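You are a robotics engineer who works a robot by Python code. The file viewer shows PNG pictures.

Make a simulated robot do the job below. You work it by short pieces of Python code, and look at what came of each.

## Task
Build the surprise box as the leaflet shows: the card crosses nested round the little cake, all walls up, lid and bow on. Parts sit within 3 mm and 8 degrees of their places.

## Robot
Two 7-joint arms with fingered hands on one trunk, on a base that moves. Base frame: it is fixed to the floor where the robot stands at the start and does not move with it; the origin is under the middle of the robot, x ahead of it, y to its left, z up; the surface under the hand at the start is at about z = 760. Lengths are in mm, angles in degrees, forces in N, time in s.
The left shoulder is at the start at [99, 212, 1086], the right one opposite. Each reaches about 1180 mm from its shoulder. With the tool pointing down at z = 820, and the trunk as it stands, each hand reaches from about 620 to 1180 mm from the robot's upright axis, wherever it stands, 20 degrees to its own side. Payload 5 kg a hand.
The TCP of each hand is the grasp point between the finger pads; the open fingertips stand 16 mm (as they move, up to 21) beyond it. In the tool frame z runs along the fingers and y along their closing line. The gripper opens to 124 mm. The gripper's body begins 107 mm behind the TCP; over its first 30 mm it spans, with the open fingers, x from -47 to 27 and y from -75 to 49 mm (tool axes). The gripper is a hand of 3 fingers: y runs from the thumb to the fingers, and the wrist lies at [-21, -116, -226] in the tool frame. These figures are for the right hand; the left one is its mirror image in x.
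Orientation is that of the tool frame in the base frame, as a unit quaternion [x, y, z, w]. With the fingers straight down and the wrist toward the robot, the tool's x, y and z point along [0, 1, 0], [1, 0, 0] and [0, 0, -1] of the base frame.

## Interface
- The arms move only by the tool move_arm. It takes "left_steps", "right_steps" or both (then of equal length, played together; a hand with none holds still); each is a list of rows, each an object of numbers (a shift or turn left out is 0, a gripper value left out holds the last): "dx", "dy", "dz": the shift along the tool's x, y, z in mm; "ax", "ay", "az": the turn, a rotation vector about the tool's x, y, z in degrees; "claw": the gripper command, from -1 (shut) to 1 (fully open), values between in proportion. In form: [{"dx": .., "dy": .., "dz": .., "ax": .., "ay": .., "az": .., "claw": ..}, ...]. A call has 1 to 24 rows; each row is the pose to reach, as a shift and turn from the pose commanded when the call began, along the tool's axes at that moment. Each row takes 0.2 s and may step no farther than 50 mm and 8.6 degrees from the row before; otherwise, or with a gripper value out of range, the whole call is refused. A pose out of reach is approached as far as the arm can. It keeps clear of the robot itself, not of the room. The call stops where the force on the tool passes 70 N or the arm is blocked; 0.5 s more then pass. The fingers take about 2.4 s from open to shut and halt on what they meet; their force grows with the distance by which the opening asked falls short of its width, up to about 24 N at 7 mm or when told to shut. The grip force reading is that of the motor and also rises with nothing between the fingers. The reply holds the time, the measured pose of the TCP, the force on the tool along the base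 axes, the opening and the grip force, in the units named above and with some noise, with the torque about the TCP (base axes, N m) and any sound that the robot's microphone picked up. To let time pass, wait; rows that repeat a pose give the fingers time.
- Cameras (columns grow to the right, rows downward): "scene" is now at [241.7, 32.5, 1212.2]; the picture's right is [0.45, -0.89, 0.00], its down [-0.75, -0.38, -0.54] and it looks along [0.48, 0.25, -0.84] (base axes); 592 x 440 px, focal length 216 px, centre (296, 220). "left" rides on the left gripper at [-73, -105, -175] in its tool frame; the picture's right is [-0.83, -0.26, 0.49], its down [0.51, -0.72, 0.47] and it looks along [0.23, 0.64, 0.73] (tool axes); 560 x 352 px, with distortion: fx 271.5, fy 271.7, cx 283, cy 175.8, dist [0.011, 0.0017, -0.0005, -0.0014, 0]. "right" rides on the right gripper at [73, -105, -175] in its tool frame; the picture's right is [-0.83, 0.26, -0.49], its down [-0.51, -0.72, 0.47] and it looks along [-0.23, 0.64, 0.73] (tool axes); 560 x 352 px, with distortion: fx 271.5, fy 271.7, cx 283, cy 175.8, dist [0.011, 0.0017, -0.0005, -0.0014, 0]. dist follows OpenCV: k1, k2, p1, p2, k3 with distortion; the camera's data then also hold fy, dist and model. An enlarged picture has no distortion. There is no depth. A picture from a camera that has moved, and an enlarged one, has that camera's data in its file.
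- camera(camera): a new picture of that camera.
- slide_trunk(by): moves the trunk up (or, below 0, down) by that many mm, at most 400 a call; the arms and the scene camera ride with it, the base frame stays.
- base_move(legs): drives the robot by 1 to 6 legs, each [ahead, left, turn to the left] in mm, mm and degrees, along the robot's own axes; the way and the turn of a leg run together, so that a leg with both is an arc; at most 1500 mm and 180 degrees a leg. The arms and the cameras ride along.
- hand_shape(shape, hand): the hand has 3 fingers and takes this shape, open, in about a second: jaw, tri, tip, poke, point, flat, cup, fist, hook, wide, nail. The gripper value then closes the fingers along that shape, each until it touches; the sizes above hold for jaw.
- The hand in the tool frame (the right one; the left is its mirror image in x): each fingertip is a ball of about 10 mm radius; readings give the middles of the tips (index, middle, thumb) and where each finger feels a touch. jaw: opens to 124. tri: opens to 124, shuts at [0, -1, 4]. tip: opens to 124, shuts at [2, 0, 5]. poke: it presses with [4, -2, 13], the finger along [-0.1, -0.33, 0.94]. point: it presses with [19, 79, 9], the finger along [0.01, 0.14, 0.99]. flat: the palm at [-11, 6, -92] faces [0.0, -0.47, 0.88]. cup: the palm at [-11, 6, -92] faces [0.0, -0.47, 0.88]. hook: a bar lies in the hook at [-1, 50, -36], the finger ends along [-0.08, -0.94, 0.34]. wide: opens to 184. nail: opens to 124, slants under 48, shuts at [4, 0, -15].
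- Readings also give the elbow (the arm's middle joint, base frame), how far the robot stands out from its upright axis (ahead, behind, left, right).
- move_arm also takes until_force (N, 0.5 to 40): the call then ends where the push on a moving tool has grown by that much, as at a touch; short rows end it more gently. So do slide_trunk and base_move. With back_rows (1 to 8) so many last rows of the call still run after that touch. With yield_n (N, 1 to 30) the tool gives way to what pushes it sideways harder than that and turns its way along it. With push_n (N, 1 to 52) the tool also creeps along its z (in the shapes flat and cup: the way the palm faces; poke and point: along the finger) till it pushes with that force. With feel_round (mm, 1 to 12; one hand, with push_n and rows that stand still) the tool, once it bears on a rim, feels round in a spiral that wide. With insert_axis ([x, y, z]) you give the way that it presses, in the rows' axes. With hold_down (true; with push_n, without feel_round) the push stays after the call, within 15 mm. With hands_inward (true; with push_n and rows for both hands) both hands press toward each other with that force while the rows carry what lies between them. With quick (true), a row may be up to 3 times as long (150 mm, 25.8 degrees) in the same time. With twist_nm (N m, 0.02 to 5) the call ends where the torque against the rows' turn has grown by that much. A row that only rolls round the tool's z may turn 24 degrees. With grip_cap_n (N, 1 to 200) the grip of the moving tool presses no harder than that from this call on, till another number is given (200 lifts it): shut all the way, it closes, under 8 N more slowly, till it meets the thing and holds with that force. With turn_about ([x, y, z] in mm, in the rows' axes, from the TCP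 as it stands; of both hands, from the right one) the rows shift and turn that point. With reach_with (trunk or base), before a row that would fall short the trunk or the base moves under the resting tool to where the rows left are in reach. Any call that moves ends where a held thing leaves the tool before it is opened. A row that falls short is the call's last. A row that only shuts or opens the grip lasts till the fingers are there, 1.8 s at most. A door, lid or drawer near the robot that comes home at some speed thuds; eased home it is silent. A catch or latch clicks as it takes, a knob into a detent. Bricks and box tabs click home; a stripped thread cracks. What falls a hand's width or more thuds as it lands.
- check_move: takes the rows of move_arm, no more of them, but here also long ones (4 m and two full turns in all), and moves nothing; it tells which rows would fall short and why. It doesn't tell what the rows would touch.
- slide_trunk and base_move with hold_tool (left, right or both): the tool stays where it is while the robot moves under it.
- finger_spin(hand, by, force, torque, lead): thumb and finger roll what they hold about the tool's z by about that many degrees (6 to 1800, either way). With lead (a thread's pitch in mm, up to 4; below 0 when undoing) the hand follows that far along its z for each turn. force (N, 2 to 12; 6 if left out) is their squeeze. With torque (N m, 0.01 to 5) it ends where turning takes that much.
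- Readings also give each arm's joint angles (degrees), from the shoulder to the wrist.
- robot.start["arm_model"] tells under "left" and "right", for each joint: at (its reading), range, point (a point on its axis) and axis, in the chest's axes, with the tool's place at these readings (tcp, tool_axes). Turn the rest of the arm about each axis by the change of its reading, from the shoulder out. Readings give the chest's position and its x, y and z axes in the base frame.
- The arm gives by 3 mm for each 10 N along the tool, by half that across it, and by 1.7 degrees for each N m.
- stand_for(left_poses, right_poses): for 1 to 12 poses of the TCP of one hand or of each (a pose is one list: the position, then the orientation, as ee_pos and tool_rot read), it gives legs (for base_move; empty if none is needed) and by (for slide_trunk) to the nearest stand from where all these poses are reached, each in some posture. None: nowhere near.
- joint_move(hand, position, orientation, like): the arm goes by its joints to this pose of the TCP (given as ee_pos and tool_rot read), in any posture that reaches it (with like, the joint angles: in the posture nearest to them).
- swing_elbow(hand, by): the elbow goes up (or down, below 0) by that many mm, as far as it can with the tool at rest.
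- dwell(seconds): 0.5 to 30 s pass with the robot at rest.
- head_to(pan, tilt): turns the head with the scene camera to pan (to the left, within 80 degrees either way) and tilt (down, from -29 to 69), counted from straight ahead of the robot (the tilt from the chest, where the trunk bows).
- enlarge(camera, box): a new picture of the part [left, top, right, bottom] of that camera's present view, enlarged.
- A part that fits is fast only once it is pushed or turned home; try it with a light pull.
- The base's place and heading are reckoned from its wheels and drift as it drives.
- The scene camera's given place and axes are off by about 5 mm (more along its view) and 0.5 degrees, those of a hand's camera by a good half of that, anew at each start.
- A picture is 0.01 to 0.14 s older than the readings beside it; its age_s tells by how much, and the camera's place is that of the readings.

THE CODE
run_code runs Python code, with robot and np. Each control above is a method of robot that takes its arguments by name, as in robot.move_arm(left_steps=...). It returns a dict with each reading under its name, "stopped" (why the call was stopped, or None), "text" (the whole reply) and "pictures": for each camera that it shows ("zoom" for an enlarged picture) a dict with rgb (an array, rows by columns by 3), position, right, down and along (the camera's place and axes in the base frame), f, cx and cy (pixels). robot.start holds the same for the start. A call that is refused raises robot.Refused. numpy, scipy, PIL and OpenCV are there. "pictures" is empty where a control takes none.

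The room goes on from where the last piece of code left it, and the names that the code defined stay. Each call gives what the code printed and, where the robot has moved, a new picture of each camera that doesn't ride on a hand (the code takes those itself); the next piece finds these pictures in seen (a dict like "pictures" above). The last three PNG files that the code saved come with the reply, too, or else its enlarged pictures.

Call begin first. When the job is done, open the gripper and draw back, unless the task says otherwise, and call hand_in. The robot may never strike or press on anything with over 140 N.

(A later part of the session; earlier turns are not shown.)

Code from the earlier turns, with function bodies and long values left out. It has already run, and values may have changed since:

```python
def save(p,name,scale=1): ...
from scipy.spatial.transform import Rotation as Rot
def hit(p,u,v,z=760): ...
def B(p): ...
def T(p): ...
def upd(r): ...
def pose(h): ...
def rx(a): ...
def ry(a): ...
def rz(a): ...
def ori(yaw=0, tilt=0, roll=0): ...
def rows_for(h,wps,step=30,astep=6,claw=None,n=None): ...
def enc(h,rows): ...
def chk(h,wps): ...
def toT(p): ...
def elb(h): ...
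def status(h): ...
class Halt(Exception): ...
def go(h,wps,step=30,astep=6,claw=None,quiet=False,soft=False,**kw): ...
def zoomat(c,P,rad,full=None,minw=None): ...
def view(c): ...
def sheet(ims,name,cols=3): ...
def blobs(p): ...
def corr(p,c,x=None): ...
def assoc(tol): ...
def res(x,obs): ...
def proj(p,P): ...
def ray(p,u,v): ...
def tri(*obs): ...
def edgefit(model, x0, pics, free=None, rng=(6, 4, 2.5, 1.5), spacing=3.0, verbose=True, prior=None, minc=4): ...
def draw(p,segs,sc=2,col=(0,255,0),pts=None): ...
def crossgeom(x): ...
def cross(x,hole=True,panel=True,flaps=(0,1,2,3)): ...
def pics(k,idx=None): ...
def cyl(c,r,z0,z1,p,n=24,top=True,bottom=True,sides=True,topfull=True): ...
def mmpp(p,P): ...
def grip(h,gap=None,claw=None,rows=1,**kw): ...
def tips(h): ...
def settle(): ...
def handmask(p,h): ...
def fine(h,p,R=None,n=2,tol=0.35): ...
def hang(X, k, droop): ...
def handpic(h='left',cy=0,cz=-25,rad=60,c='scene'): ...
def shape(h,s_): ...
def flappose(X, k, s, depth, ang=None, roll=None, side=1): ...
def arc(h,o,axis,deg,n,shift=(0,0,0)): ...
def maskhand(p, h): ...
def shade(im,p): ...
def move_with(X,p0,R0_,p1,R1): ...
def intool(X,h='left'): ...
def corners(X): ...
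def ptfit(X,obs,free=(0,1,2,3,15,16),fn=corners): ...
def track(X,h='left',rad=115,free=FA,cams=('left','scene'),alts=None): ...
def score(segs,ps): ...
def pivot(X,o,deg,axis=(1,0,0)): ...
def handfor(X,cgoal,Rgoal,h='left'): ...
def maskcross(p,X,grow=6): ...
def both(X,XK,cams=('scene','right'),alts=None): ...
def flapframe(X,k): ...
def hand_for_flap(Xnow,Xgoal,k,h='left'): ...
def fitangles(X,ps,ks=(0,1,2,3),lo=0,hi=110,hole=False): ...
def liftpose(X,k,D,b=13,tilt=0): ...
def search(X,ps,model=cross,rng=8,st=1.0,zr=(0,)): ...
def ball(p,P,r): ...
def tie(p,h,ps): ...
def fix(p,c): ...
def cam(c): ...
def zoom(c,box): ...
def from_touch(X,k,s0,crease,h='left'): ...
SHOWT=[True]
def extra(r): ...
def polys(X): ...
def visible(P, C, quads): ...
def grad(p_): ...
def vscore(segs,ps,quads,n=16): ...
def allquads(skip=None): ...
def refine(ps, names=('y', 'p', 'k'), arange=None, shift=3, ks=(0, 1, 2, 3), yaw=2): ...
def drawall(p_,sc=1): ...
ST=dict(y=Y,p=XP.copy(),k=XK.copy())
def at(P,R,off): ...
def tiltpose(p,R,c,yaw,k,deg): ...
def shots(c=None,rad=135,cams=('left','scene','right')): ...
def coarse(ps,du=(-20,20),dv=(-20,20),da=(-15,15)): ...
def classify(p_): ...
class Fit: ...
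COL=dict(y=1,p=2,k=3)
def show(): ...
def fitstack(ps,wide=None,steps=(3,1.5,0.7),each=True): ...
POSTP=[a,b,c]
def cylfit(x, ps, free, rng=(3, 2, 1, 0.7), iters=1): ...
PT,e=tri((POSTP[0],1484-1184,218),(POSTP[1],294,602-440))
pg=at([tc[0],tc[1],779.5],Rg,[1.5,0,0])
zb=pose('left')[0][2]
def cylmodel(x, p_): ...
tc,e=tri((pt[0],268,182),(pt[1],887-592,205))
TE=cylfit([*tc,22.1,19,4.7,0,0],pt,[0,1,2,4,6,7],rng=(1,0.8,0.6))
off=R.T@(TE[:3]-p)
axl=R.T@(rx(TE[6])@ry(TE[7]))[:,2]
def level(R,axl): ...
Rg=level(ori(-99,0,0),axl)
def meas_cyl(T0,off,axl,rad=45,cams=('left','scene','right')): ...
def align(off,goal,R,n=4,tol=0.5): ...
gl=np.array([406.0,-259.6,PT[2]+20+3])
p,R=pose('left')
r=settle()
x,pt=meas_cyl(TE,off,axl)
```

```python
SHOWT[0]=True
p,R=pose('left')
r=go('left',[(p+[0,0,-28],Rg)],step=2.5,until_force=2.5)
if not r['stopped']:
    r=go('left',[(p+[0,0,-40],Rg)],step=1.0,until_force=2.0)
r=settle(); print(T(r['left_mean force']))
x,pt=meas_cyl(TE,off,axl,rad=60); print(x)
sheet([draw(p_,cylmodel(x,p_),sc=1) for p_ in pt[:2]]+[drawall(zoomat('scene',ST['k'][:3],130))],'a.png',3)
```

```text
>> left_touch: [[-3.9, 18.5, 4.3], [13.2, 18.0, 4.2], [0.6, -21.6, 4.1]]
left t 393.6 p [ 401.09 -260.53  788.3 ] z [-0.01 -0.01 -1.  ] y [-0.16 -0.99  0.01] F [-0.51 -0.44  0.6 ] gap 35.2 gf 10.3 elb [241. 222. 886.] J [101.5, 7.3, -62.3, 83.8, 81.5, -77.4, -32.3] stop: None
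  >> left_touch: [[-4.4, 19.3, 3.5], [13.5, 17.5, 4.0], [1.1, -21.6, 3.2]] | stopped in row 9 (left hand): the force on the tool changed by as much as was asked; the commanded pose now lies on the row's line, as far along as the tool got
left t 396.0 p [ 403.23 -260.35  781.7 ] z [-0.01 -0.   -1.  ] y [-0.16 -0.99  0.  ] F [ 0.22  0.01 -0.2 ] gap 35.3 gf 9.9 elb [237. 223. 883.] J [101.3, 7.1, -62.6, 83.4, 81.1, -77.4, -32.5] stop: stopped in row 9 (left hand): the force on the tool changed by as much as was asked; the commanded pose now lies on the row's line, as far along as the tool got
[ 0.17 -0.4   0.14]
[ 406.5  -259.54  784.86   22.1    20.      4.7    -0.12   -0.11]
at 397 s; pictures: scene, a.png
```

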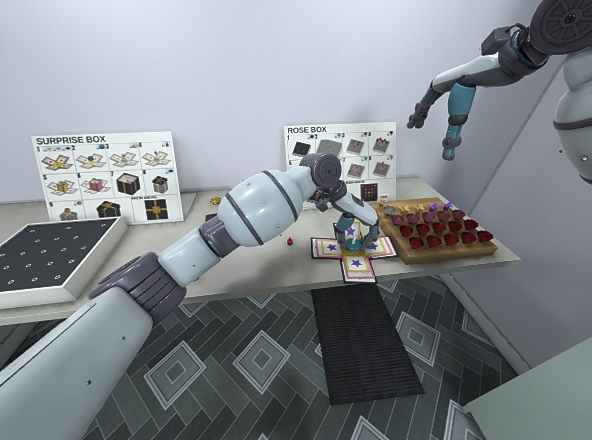

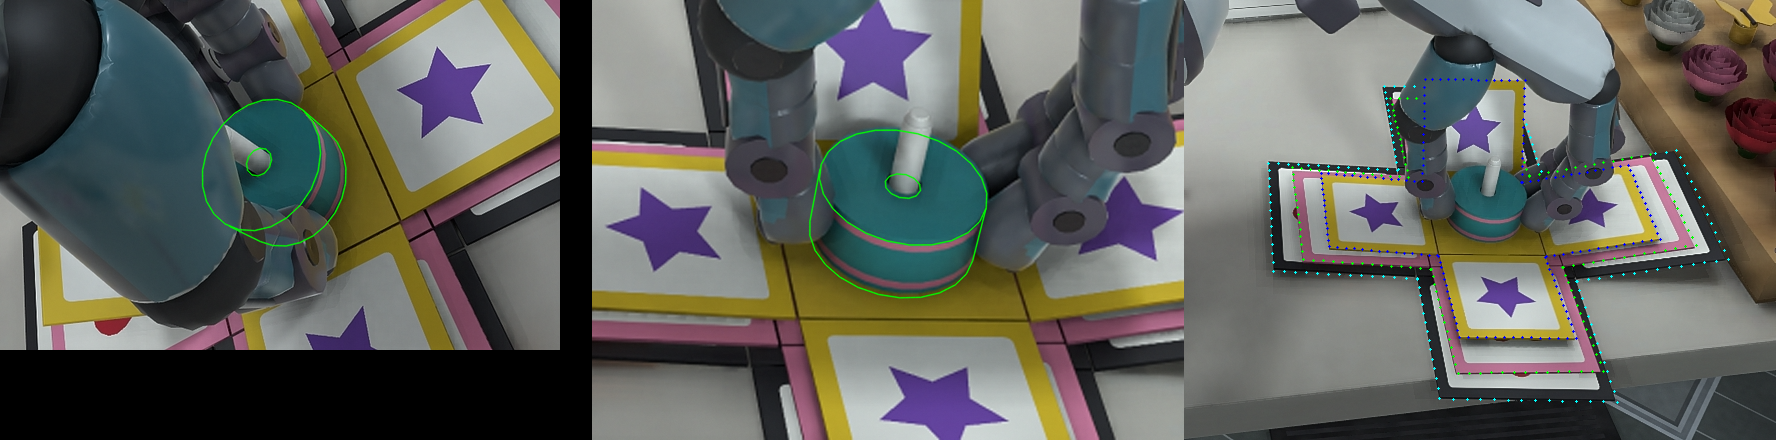

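```python
r=grip('left',claw=-1,rows=2,grip_cap_n=16)
p,R=pose('left')
go('left',[(p+[8,28,0.3],R)],step=4); settle()
PB,RB=pose('left'); cn=PB+RB@off; print(cn)
for X in ST.values(): X[:2]+=cn[:2]-x[:2]
ps=shots(cams=('scene','left')); F=Fit(ps,3); F.shift('ypk',(2,1,0.5)); show()
def rock(k,deg):
    yaw=ST['k'][3]
    ws=[tiltpose(PB,RB,cn,yaw,k,d) for d in np.linspace(0,deg,9)[1:]]
    txt=chk('left',ws[-1:])
    if 'every row' not in txt: print(txt); return None
    r=go('left',ws,soft=True,until_force=6); r=settle(); print(T(r['left_mean force']))
    a=zoomat('scene',cn,130)
    ws=[tiltpose(PB,RB,cn,yaw,k,d) for d in np.linspace(deg,0,9)[1:]]
    if r['stopped']: ws=ws[-1:]
    r=go('left',ws,soft=True,step=3,astep=2.5,until_force=6); r=settle(); print(T(r['left_mean force']))
    return a
a=rock(1,20)
ps=shots(cams=('scene','left')); fitstack(ps,wide={(n_,1):(0,28) for n_ in 'kpy'},each=False)
sheet([a,drawall(ps[0]),drawall(ps[1])],'a.png',3)
```

```text
>> left_touch: [[-3.6, 19.1, 5.4], [13.9, 18.3, 5.3], [0.1, -22.0, 4.5]]
  >> left_touch: [[-3.3, 18.5, 5.3], [15.0, 17.6, 5.0], [-0.9, -21.8, 3.6]]
left t 399.1 p [ 410.96 -232.67  782.1 ] z [-0.01  0.   -1.  ] y [-0.16 -0.99  0.  ] F [ 0.41 -0.06  1.2 ] gap 32.7 gf 16.2 elb [236. 246. 882.] J [100.8, 9.6, -61.5, 84.6, 82.0, -78.2, -33.9] stop: None
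[ 414.1  -231.93  785.27]
y [ 413.7 -232.6  -10.6] [56.2  6.   6.  14.2]
p [ 413.1 -232.9   -8.9] [ 2.2  7.5  2.2 13.5]
k [ 412.8 -233.2  -11.1] [ 1.5  3.   1.5 14.2]
  >> left_touch: [[-2.8, 18.3, 5.5], [13.4, 17.7, 4.9], [-0.3, -22.3, 3.8]]
left t 401.7 p [ 412.07 -223.15  797.  ] z [-0.08 -0.33 -0.94] y [-0.14 -0.93  0.34] F [ 0.05 -0.13  0.6 ] gap 32.9 gf 16.1 elb [199. 280. 822.] J [91.8, 13.4, -51.6, 87.1, 91.1, -70.4, -43.2] stop: None
[0.   0.05 0.12]
  >> left_touch: [[-4.2, 18.7, 5.1], [14.9, 17.8, 4.8], [-0.5, -21.5, 3.7]]
left t 405.3 p [ 411.11 -232.3   783.  ] z [-0.01 -0.01 -1.  ] y [-0.16 -0.99  0.01] F [-0.41  1.59  1.1 ] gap 32.7 gf 12.6 elb [237. 245. 880.] J [100.7, 9.7, -61.4, 84.4, 82.4, -78.0, -34.5] stop: None
[0.11 0.07 1.57]
y [ 415.2 -231.1  -11.1] [54.8  6.8  5.2 15. ]
p [ 414.6 -231.4   -9.4] [ 1.5  9.   0.8 12. ]
k [ 414.3 -231.7  -11.6] [-0.8  8.2  1.5 12. ]
at 406 s; pictures: scene, a.png
```

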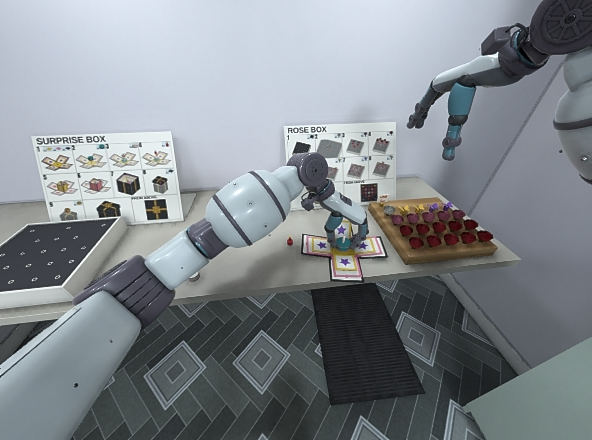

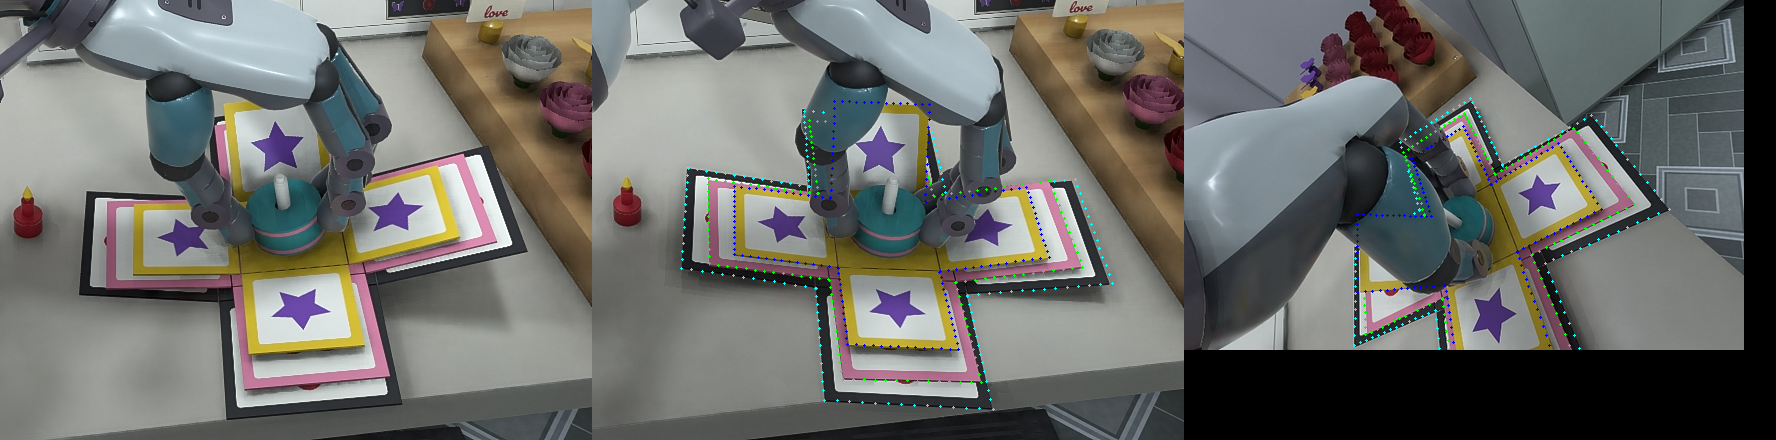

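```python
SV={k:v.copy() for k,v in ST.items()}
am=maskhand(dict(a),'left')
F=Fit([am],2); c=ST['k'][:3].copy(); Rk=rz(ST['k'][3]+90); o=np.array([c[0],c[1],761.9])+Rk[:,0]*44.6
Z=np.full(len(F.L),1e9,np.float32); Lb=np.zeros(len(F.L),np.int8); out=[]
for al in range(6,24,2):
    for h in (0,2,4,6,8):
        for dv in (-4,-2,0,2,4):
            it=[]
            for n_,X in SV.items():
                Y=pivot(X,o,al,Rk[:,1]); Y[2]+=h; Y[1]+=dv
                it+=[(Y,i,COL[n_]) for i in (0,1,3,4)]
            out.append((F.sc(Z,Lb,it),al,h,dv))
out.sort(reverse=True); print(out[:5])
_,al,h,dv=out[0]
for n_,X in SV.items(): Y=pivot(X,o,al,Rk[:,1]); Y[2]+=h; Y[1]+=dv; ST[n_]=Y
for n_ in 'kpy': F.angle(n_,1,0,25,1)
show(); im=drawall(a,2); ST.update({k:v.copy() for k,v in SV.items()})
sheet([im],'a.png',1)
```

```text
[(35280, 12, 2, 2), (35252, 12, 0, 2), (35018, 10, 4, 2), (34723, 10, 2, 2), (34714, 14, 0, 2)]
y [ 415.5 -227.5  -10.8] [54.8 10.   5.2 15. ]
p [ 414.9 -228.1   -9.1] [ 1.5  9.   0.8 12. ]
k [ 414.5 -228.7  -11.3] [-0.8 11.   1.5 12. ]
at 406 s; pictures: a.png
```

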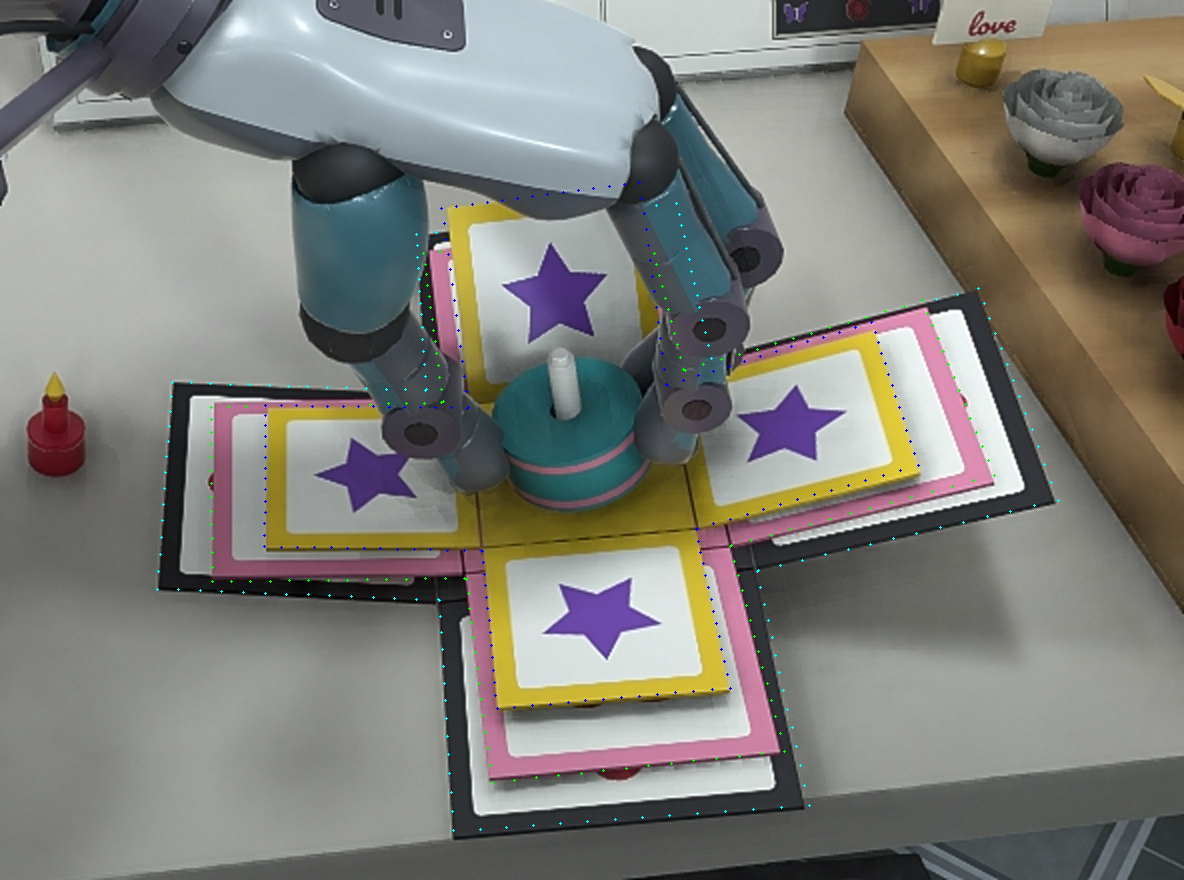

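```python
SHOWT[0]=False
r=upd(robot.swing_elbow(hand='left',by=50)); extra(r); status('left'); settle()
PB,RB=pose('left'); PB[2]-=0.3; cn=PB+RB@off
def rockpose(k,al):
    yaw=ST['k'][3]; Rk=rz(yaw+90*k); o=np.array([cn[0],cn[1],760.4])+Rk[:,0]*44.6; play=min(7.0,al*1.5)
    Q=Rot.from_rotvec(np.radians(al)*Rk[:,1]).as_matrix(); Q2=Rot.from_rotvec(np.radians(al+play)*Rk[:,1]).as_matrix()
    mid=cn-[0,0,10]; m2=o+Q@(mid+[0,0,1.3*play/7]-o)
    return m2+Q2@(PB-mid),Q2@RB
def rock(k,al):
    A=np.r_[1.5,3,np.linspace(5,al,8)]
    ws=[rockpose(k,d) for d in A]
    txt=chk('left',ws[-1:])
    if 'every row' not in txt: print(txt); return None
    r=go('left',ws,soft=True,until_force=6); st=r['stopped']; r=settle(); print(T(r['left_mean force']))
    a=zoomat('scene',cn,130)
    if st:
        cur=np.degrees(Rot.from_matrix(RB.T@pose('left')[1]).magnitude()); ws=[w for w,d in zip(ws,A) if d+min(7,1.5*d)<cur]+[None]
    r=go('left',ws[-2::-1]+[(PB+[0,0,0.6],RB)],soft=True,until_force=6); r=settle(); print(T(r['left_mean force']))
    return a
a1=rock(1,20)
ps=shots(cams=('scene','left')); fitstack(ps,wide={(n_,1):(0,28) for n_ in 'kpy'},each=False)
sheet([a1,drawall(ps[0]),drawall(ps[1])],'a.png',3)
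```

```text
left t 406.6 p [ 410.98 -232.35  782.8 ] z [-0.01 -0.   -1.  ] y [-0.16 -0.99  0.01] F [0.05 0.63 2.2 ] gap 32.9 gf 16.1 elb [250. 264. 925.] J [107.1, 12.4, -70.8, 84.5, 89.7, -70.7, -33.9] stop: None
left t 409.6 p [ 413.25 -220.61  798.1 ] z [-0.09 -0.45 -0.89] y [-0.14 -0.88  0.46] F [-1.42  0.49  1.5 ] gap 32.8 gf 15.4 elb [202. 313. 842.] J [94.0, 17.8, -57.5, 86.7, 103.2, -60.9, -49.9] stop: None
[ 0.13 -0.29  2.74]
left t 412.6 p [ 411.55 -232.81  782.9 ] z [-0.02 -0.01 -1.  ] y [-0.17 -0.99  0.02] F [0.09 0.72 0.  ] gap 32.8 gf 15.7 elb [249. 263. 922.] J [106.8, 12.3, -70.2, 84.2, 90.1, -71.0, -34.5] stop: None
[0.01 0.13 0.52]
y [ 416.1 -232.1  -10.2] [52.5 15.8  4.5 14.2]
p [ 415.5 -232.4   -8.5] [-0.8 18.8  0.5 12. ]
k [ 415.2 -232.7  -10.7] [-0.2 18.8  1.5  9.8]
at 413 s; pictures: scene, a.png
```

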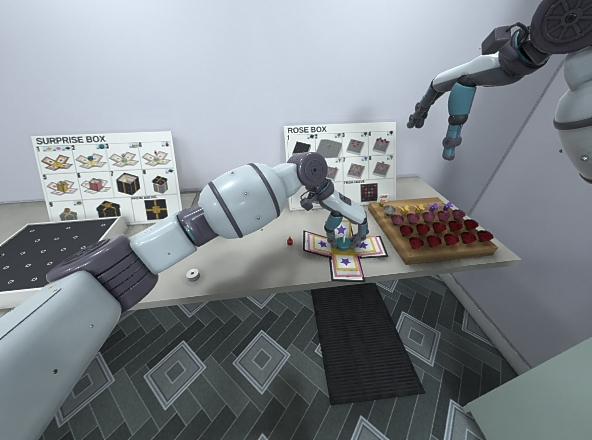

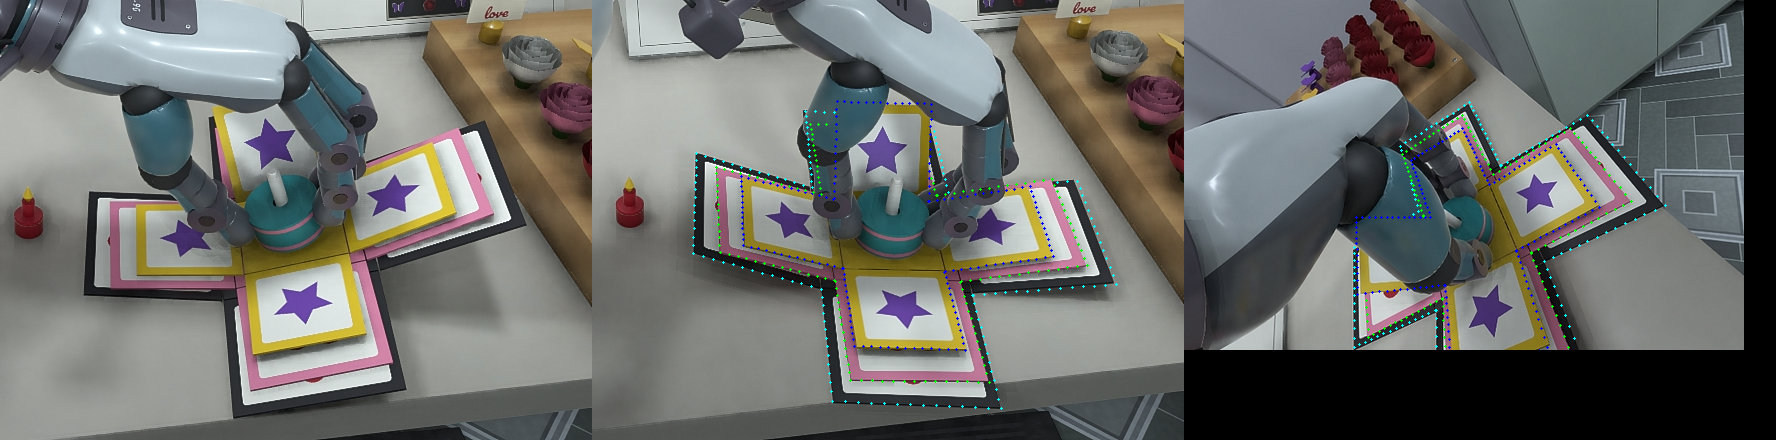

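```python
ims=[]
for k in (0,2,3):
    a1=rock(k,21)
    if a1 is not None: ims.append(a1)
    ps=shots(cams=('scene','left')); fitstack(ps,wide={(n_,k):(0,28) for n_ in ('kp' if k==0 else 'kpy')},each=False,steps=(2,1))
sheet(ims+[drawall(ps[0]),drawall(ps[1])],'a.png',3)
```

```text
left t 415.5 p [ 423.08 -234.56  798.8 ] z [-0.47  0.08 -0.88] y [-0.16 -0.99 -0.  ] F [-0.29 -0.42  0.2 ] gap 31.6 gf 15.6 elb [259. 175. 946.] J [109.0, 1.5, -67.2, 56.8, 107.6, -89.8, -36.6] stop: None
[-0.15  0.04  0.22]
left t 418.5 p [ 410.09 -232.41  783.4 ] z [-0.02 -0.01 -1.  ] y [-0.16 -0.99  0.01] F [-0.54  0.77  1.2 ] gap 31.6 gf 16.1 elb [252. 266. 931.] J [107.4, 12.6, -71.1, 84.5, 90.1, -70.4, -33.4] stop: None
[-0.16  0.1   0.05]
y [ 417.1 -232.1  -11.6] [54.  16.5  3.8 12.8]
p [ 416.5 -232.4   -9.9] [16.5 18.8  0.5 10.5]
k [ 416.2 -232.7  -12.1] [17.2 18.8  0.   8.2]
left t 421.4 p [ 399.52 -228.9   796.4 ] z [ 0.45 -0.1  -0.89] y [-0.17 -0.98  0.03] F [-0.18  0.08  0.6 ] gap 31.3 gf 16.1 elb [232. 324. 918.] J [105.6, 20.0, -74.3, 105.4, 62.9, -57.5, -26.4] stop: None
[-0.24  0.53  0.25]
left t 424.4 p [ 411.08 -230.33  782.7 ] z [-0.   -0.01 -1.  ] y [-0.17 -0.99  0.01] F [ 0.37 -0.16  0.8 ] gap 31.2 gf 16.3 elb [249. 266. 929.] J [107.5, 12.7, -71.3, 84.6, 90.3, -70.4, -34.4] stop: None
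[-0.11  0.15 -0.05]
y [ 417.1 -230.9  -12.7] [56.2 15.8 16.5 12.8]
p [ 416.5 -231.2  -11. ] [14.2 18.8 19.5 10.5]
k [ 416.2 -231.5  -13.2] [16.5 20.2 17.2  8.2]
left t 427.5 p [ 408.63 -246.35  798.4 ] z [ 0.09  0.45 -0.89] y [-0.14 -0.88 -0.46] F [-0.95  0.08  0.5 ] gap 30.9 gf 16.5 elb [ 276.  164. 1016.] J [119.2, 0.8, -82.6, 76.2, 84.2, -85.9, -25.0] stop: None
[-0.21 -0.73  0.83]
left t 430.6 p [ 411.65 -231.55  782.4 ] z [-0.01 -0.   -1.  ] y [-0.16 -0.99  0.  ] F [0.17 0.91 1.8 ] gap 31.0 gf 15.9 elb [251. 267. 933.] J [107.7, 12.7, -71.7, 84.4, 90.5, -70.4, -33.7] stop: None
[0.13 0.15 1.79]
y [ 418.1 -230.9  -13.4] [58.5 16.5 16.5 15.8]
p [ 417.5 -231.2  -11.7] [12.  19.5 19.5 18. ]
k [ 417.2 -231.5  -13.9] [18.8 19.5 19.5 19.5]
at 431 s; pictures: scene, a.png
```

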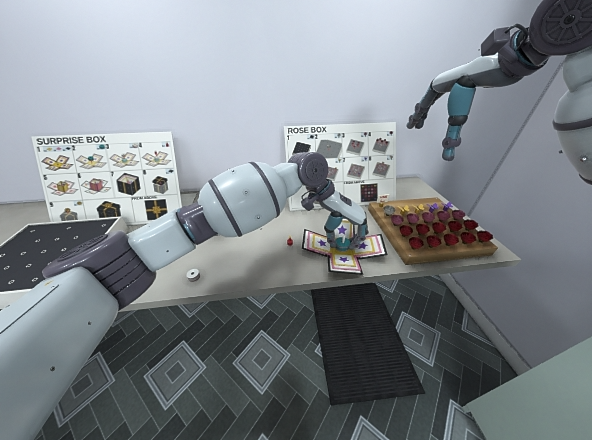

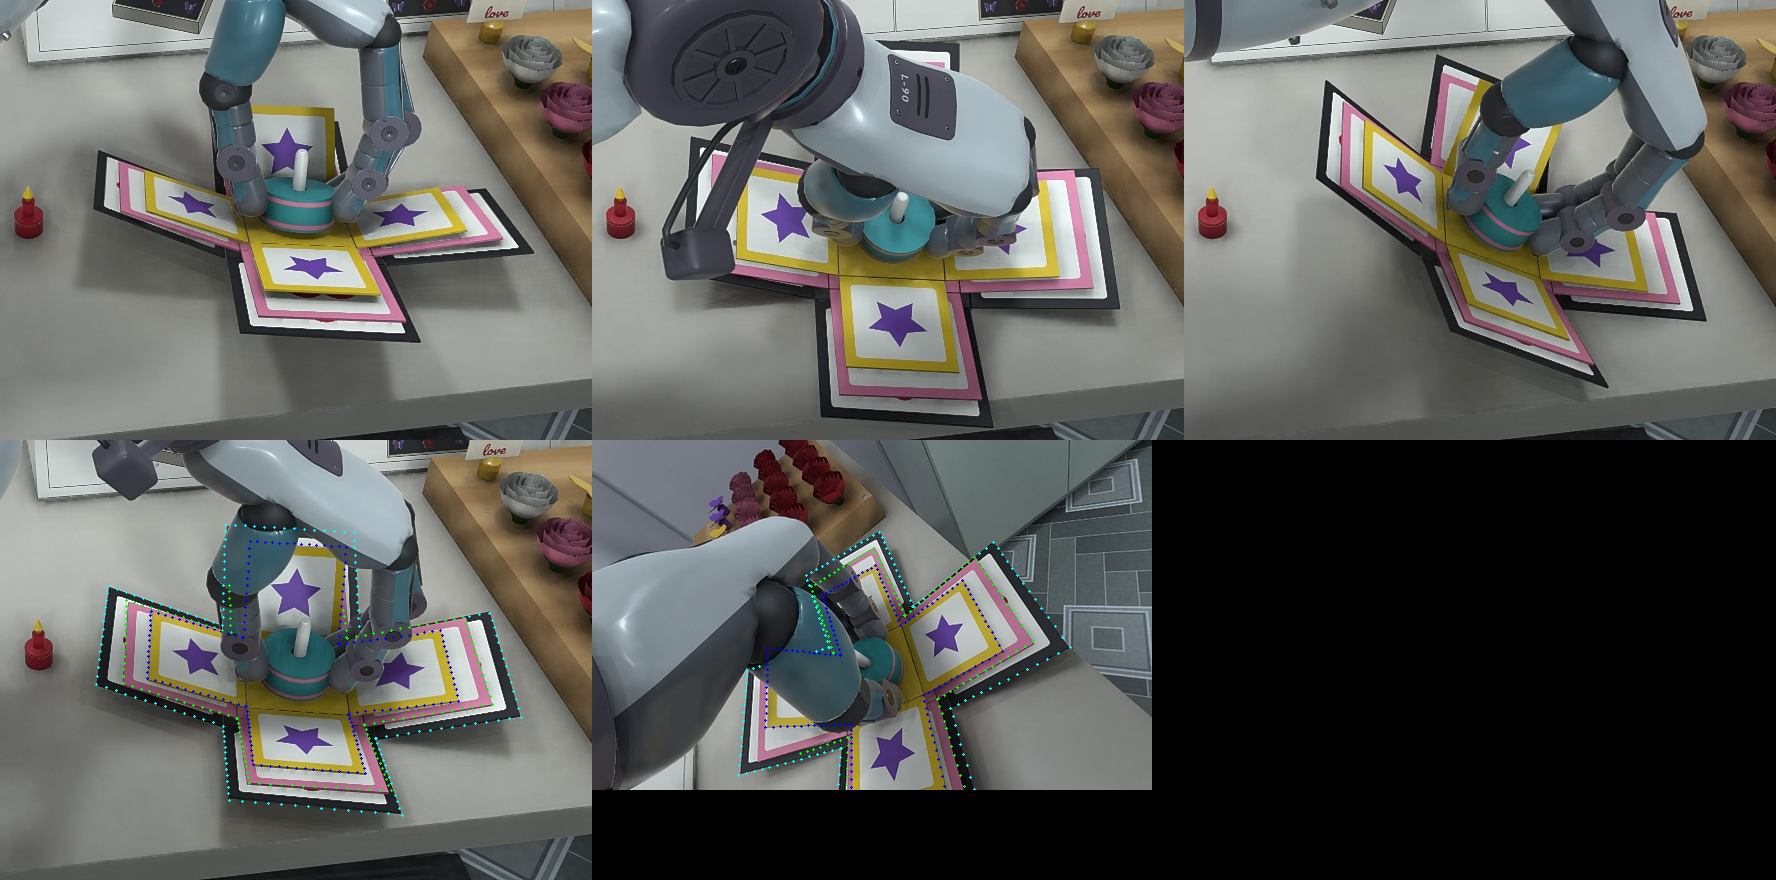

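```python
p,R=pose('left')
r=go('left',[(p+[0,0,1.5],R,38/62-1),(p+[0,0,2],R,43/62-1),(p+[0,0,2.5],R,46/62-1),(p+[0,0,2.5],R,46/62-1),(p+[0,0,2.5],R,46/62-1)],soft=True)
go('left',[(p+[0,0,30],R)],step=6,soft=True,until_force=3); go('left',[(p+[0,0,90],R),([380,-100,900],ori(-70,0,0))],soft=True,grip_cap_n=200); settle()
ps=shots(); fitstack(ps,wide={(n_,0):(5,28) for n_ in 'kp'},steps=(2,1))
POSTP=[zoomat(k,ST['k'][:3]+[0,0,45],22) for k in ('scene','right','left')]
ims=[drawall(ps[1])]+[draw(p_,None,sc=1,pts=[ST['k'][:3]+[0,0,48.8]]) for p_ in POSTP if p_ is not None]
Rg=ori(-90,0,0)
go('left',[([362,192,880],Rg),([362,192,825],Rg)],claw=54/62-1); settle()
pt=[maskhand(zoomat(k,[363,193,770],32),'left') for k in ('left','scene')]
sheet(ims+pt,'a.png',3)
```

```text
left t 433.2 p [ 410.92 -230.7   785.6 ] z [-0.01 -0.01 -1.  ] y [-0.16 -0.99  0.01] F [-0.41  0.06 -0.3 ] gap 44.1 gf 0.1 elb [252. 268. 932.] J [107.7, 12.8, -71.4, 84.6, 90.7, -70.3, -33.7] stop: None
left t 434.7 p [ 411.9  -231.98  810.4 ] z [-0.01  0.   -1.  ] y [-0.16 -0.99  0.  ] F [-0.68 -0.58  0.  ] gap 44.1 gf 0.0 elb [255. 264. 947.] J [110.0, 12.5, -71.1, 84.6, 91.9, -71.6, -32.5] stop: None
left t 436.8 p [ 379.69 -101.85  901.8 ] z [ 0.  0. -1.] y [ 0.34 -0.94 -0.  ] F [-0.02 -1.08 -0.2 ] gap 44.1 gf 0.1 elb [220. 410. 997.] J [113.9, 31.1, -68.2, 109.5, 80.6, -71.0, 5.7] stop: None
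y [ 417.1 -231.5  -13.6] [57.8 16.5 16.5 17.2]
p [ 416.8 -232.4  -12.1] [17.  18.8 19.5 19.5]
k [ 416.5 -231.8  -14.3] [17.8 18.8 19.5 21. ]
left t 440.2 p [361.75 193.21 823.5 ] z [ 0. -0. -1.] y [ 0. -1.  0.] F [ 0.01  0.54 -0.5 ] gap 51.3 gf 0.0 elb [ 52. 595. 971.] J [100.7, 59.6, -59.9, 108.8, 106.3, -74.2, -46.0] stop: None
at 441 s; pictures: scene, a.png
```

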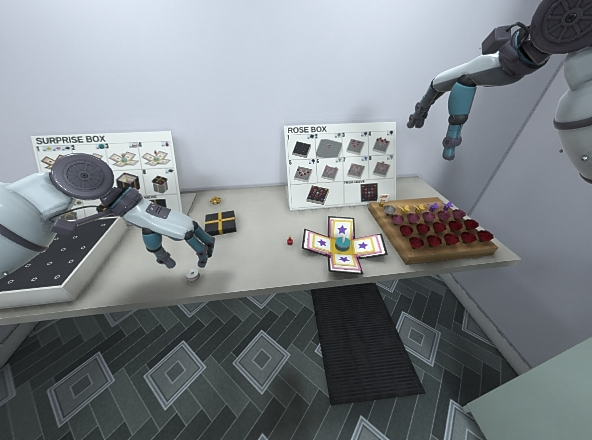

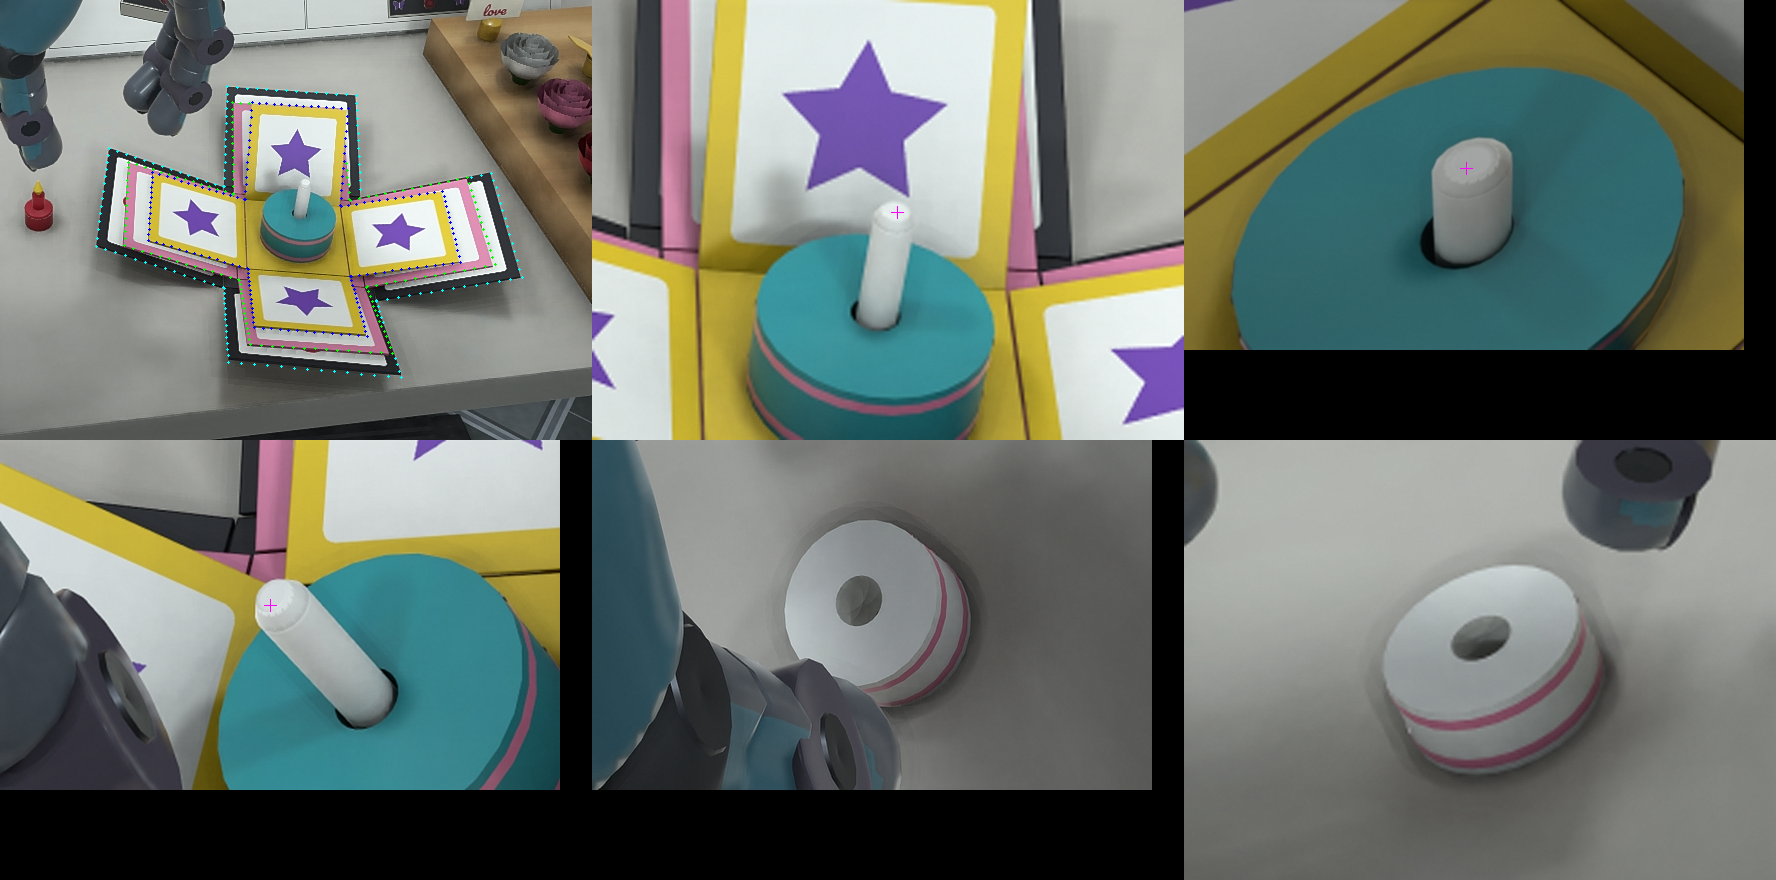

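```python
PT,e=tri((POSTP[0],893-592,211),(POSTP[1],1473-1184,164),(POSTP[2],276,600-440)); print('post',PT,e)
tc,e=tri((pt[0],859-592,601-440),(pt[1],1480-1184,638-440)); print('white',tc,e)
WH=cylfit([*tc,15.5,16,4.7,0,0],pt,[0,1,2,3,4,5],rng=(1,0.8,0.6))
# trust the hand camera alone for the grip
W1=cylfit(WH,pt[:1],[0,1],rng=(1,0.6))
def pick(c,Rg,offx=2.0,cap=8,back=1.2,zt=779):
    pg=at([c[0],c[1],zt],Rg,[offx,-1,0])
    go('left',[(pg+[0,0,10],Rg)],step=12,quiet=True); fine('left',pg+[0,0,5],Rg,n=1)
    r=go('left',[(pg+[0,0,-7],Rg)],step=1.0,until_force=1.5,quiet=True); zb=pose('left')[0][2]; print('touch z',zb,r['stopped'] is not None)
    fine('left',[pg[0],pg[1],zb+back],Rg,n=2)
    r=grip('left',claw=-1,rows=3,grip_cap_n=cap); status('left'); print(r['left_fingertips'],r.get('left_touch'))
    p,R=pose('left'); go('left',[(p+[0,0,40],R)],step=8); r=settle(); print(r.get('left_touch'))
    return [maskhand(zoomat(k,pose('left')[0],38),'left') for k in ('left','scene')]
pt=pick(W1,Rg)
sheet(pt,'a.png',2)
```

```text
post [ 416.58 -231.79  810.82] [0.83, 0.59, 0.97]
white [362.61 192.24 777.43] [0.4, 0.4]
cyl [362.42 192.27 777.45  15.09  15.07   4.67   0.     0.  ] n 175 med 0.15
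cyl [362.28 192.34 777.45  15.09  15.07   4.67   0.     0.  ] n 76 med 0.05
left t 443.3 p [361.77 190.7  784.2 ] z [-0. -0. -1.] y [ 0. -1.  0.] F [-0.37  0.16 -0.6 ] gap 51.3 gf 0.0 elb [ 45. 592. 962.] J [98.4, 59.7, -61.8, 108.7, 104.7, -71.2, -47.7] stop: None
  >> stopped in row 11 (left hand): the force on the tool changed by as much as was asked; the commanded pose now lies on the row's line, as far along as the tool got
touch z 775.4 True
left t 448.6 p [360.38 192.27 775.9 ] z [ 0.  0. -1.] y [ 0. -1. -0.] F [-0.43 -1.01  0.6 ] gap 53.9 gf 0.2 elb [ 44. 590. 958.] J [97.8, 59.6, -61.9, 108.7, 103.8, -70.9, -47.8] stop: None
left t 450.7 p [360.38 192.27 776.3 ] z [ 0.  0. -1.] y [ 0. -1. -0.] F [0.08 0.18 0.  ] gap 17.3 gf 5.3 elb [ 44. 590. 958.] J [97.8, 59.6, -61.9, 108.7, 103.8, -70.9, -47.8] stop: None
[[-8.9, 17.1, 5.2], [15.1, 17.1, 4.9], [0.0, -23.6, 4.2]] [[-4.7, 9.8, 5.0], [11.3, 11.3, 4.6], [0.7, -16.2, 3.5]]
left t 452.1 p [359.21 192.34 817.1 ] z [ 0.  0. -1.] y [ 0. -1. -0.] F [-0.16  1.15 -0.2 ] gap 17.0 gf 5.2 elb [ 50. 594. 970.] J [100.1, 59.6, -59.9, 109.3, 105.4, -73.9, -45.7] stop: None
[[-4.4, 10.1, 5.0], [12.6, 10.9, 5.2], [1.2, -14.7, 3.6]]
at 453 s; pictures: scene, a.png
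```

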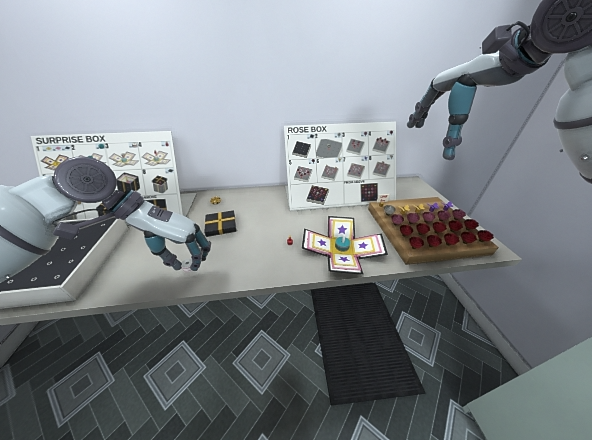

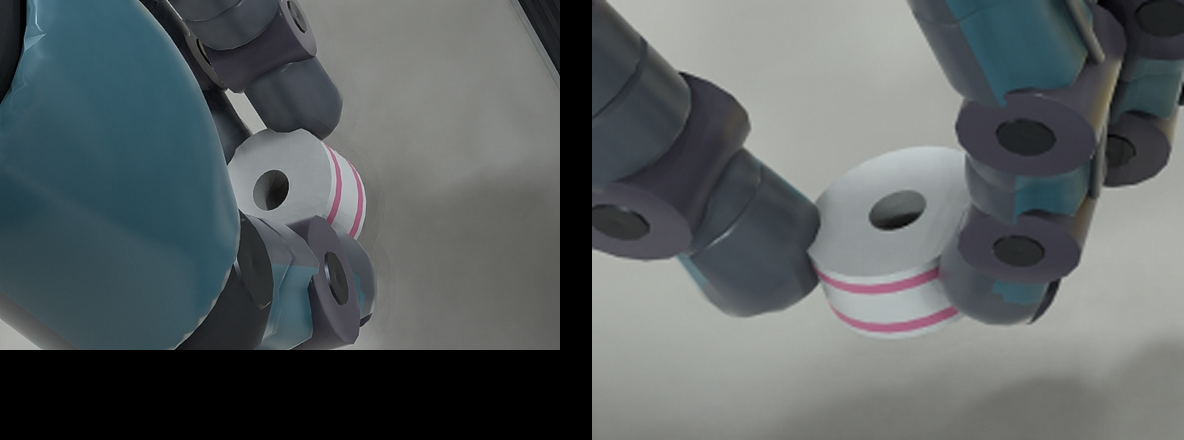

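```python
tc,e=tri((pt[0],271,190),(pt[1],896-592,210)); print(tc,e)
WH[4]=17
x=WH.copy(); x[:3]=tc
x=cylfit(x,pt,[0,1,2,6,7],rng=(0.8,0.6))
p,R=pose('left'); off=R.T@(x[:3]-p); axl=R.T@(rx(x[6])@ry(x[7]))[:,2]; print(off,axl)
Rg=level(ori(-100,0,0),axl)
go('left',[(p+[0,0,60],R),(at([PT[0],PT[1],870],Rg,off),Rg)]); go('left',[(at([PT[0],PT[1],PT[2]+17+6],Rg,off),Rg)],step=10); settle()
align(off,[PT[0],PT[1],PT[2]+17+4],Rg)
x,pt=meas_cyl(WH,off,axl,rad=38); print(x)
sheet([draw(p_,cylmodel(x,p_),sc=1,pts=[PT,PT-[0,0,25.5]]) for p_ in pt],'a.png',3)
```

```text
[363.24 193.46 816.33] [0.44, 0.44]
cyl [363.06 193.24 816.71  15.09  17.     4.67  -0.05  -0.76] n 73 med 0.13
[ 3.63 -0.89  0.19] [-0.01 -0.01 -1.  ]
left t 456.5 p [ 414.99 -230.58  873.1 ] z [-0.02  0.   -1.  ] y [-0.17 -0.98  0.  ] F [-0.55 -0.53 -0.4 ] gap 18.6 gf 7.6 elb [267. 262. 984.] J [114.3, 11.9, -69.3, 84.0, 95.4, -74.9, -31.6] stop: None
left t 457.8 p [ 411.38 -233.72  832.9 ] z [-0.01  0.01 -1.  ] y [-0.17 -0.98 -0.01] F [ 0.16  0.37 -1.  ] gap 18.4 gf 8.0 elb [262. 262. 964.] J [112.0, 12.1, -71.2, 84.2, 93.6, -72.8, -32.5] stop: None
aligned [-0.11  1.76  0.05]
[ 416.46 -230.03  831.86   15.09   17.      4.67    0.05    0.05]
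at 462 s; pictures: scene, a.png
```

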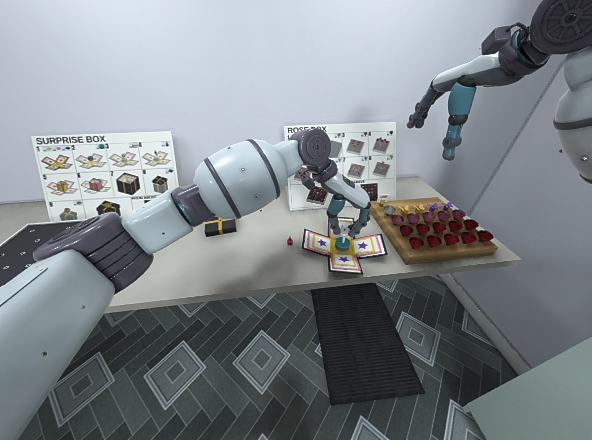

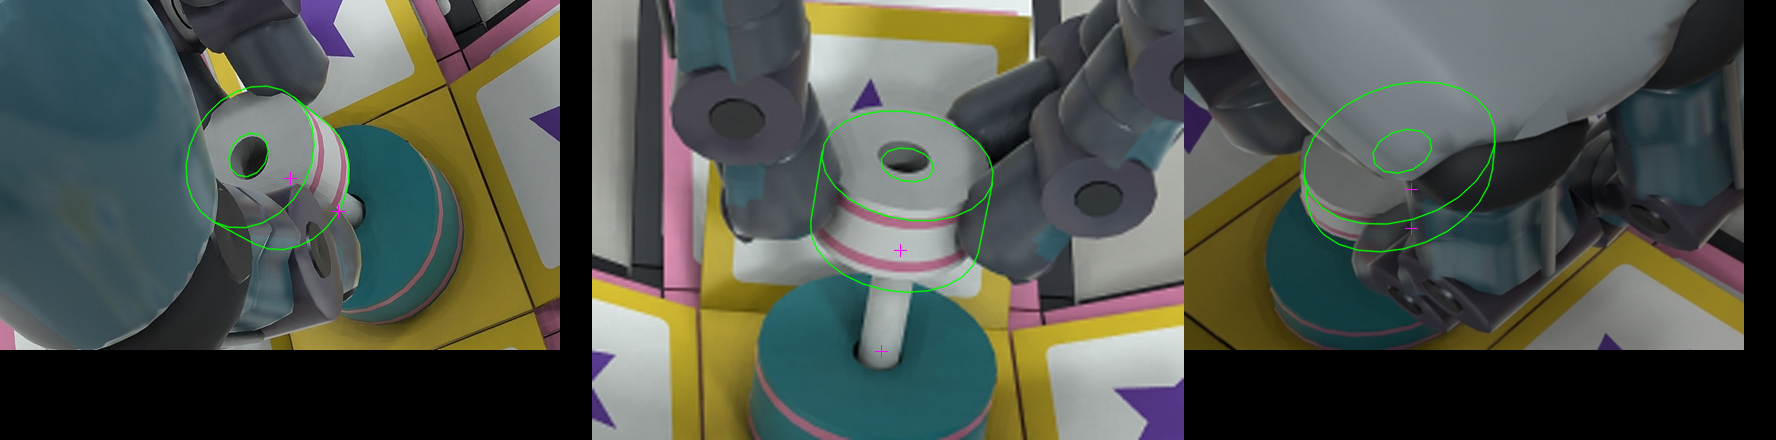

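```python
WH[4]=16; x[4]=16
x1=cylfit(x,pt[:2],[0,1,2],rng=(1.2,0.8,0.6)); print(x1[:3]-PT)
off=pose('left')[1].T@(x1[:3]-pose('left')[0])
align(off,[PT[0],PT[1],PT[2]+16+3],Rg,n=5,tol=0.7)
p,R=pose('left')
r=go('left',[(p+[0,0,-13],Rg)],step=1.0,until_force=2.0); 
if not r['stopped']:
    r=go('left',[(p+[0,0,-33],Rg)],step=1.0,until_force=2.0)
r=settle(); print(T(r['left_mean force']))
x,pt=meas_cyl(WH,off,axl,rad=45); print(x)
sheet([draw(p_,None,sc=1) for p_ in pt[:2]],'a.png',3)
```

```text
cyl [ 415.63 -228.74  834.46   15.09   16.      4.67    0.05    0.05] n 59 med 0.11
[-0.95  3.06 23.64]
aligned [-0.46  0.15 -0.56]
left t 467.3 p [ 413.48 -233.63  814.4 ] z [-0.01  0.01 -1.  ] y [-0.18 -0.98 -0.01] F [ 0.13 -0.71  0.8 ] gap 18.4 gf 8.1 elb [259. 260. 953.] J [110.7, 12.0, -71.4, 83.7, 92.8, -72.2, -33.4] stop: None
  >> stopped in row 17 (left hand): the force on the tool changed by as much as was asked; the commanded pose now lies on the row's line, as far along as the tool got
left t 471.1 p [ 413.49 -233.09  801.9 ] z [-0.02  0.   -1.  ] y [-0.17 -0.98  0.  ] F [ 0.47 -0.42  0.9 ] gap 18.1 gf 8.0 elb [261. 267. 949.] J [109.9, 12.3, -72.0, 83.8, 92.7, -71.0, -34.1] stop: stopped in row 17 (left hand): the force on the tool changed by as much as was asked; the commanded pose now lies on the row's line, as far along as the tool got
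[-0.32 -0.94  0.64]
[ 416.4  -231.54  804.14   15.09   16.      4.67   -0.39    0.18]
at 472 s; pictures: scene, a.png
```

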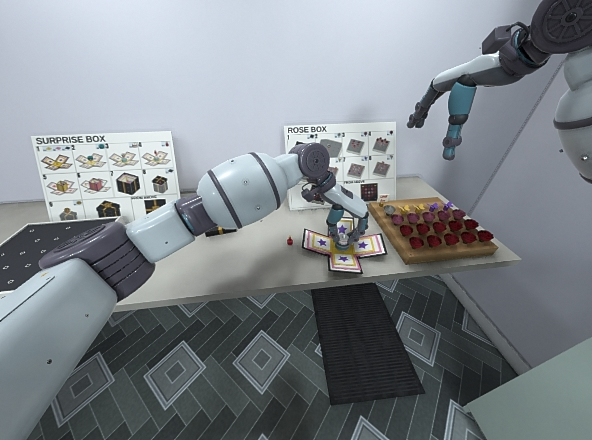

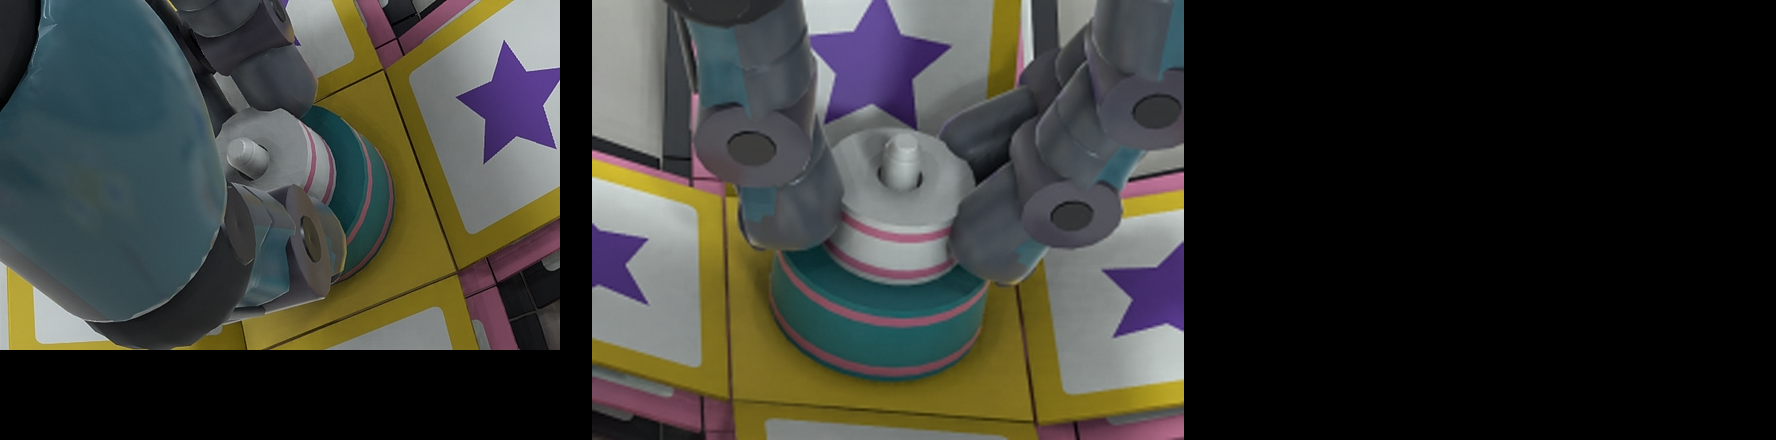

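```python
print(status('left')); print(status('right'))
print(tips('left'))
```

```text
left t 471.6 p [ 413.49 -233.09  801.8 ] z [-0.02  0.   -1.  ] y [-0.17 -0.98  0.  ] F [ 0.03 -1.21 -0.2 ] gap 18.1 gf 7.8 elb [261. 267. 949.] J [109.9, 12.3, -72.0, 83.7, 92.7, -71.0, -34.1] stop: None
None
right t 471.6 p [ 429.93 -399.12 1081.1 ] z [ 0.18 -0.   -0.98] y [0.98 0.   0.18] F [-0.09  0.8   0.3 ] gap 123.9 gf 0.1 elb [  37. -627.  970.] J [96.2, 58.6, -20.9, 115.0, 59.7, -97.2, 32.1] stop: None
None
[[ 402.49 -247.2   797.17]
 [ 427.23 -252.59  796.66]
 [ 417.53 -209.85  797.55]]
at 472 s; pictures: none, as the robot has not moved
```

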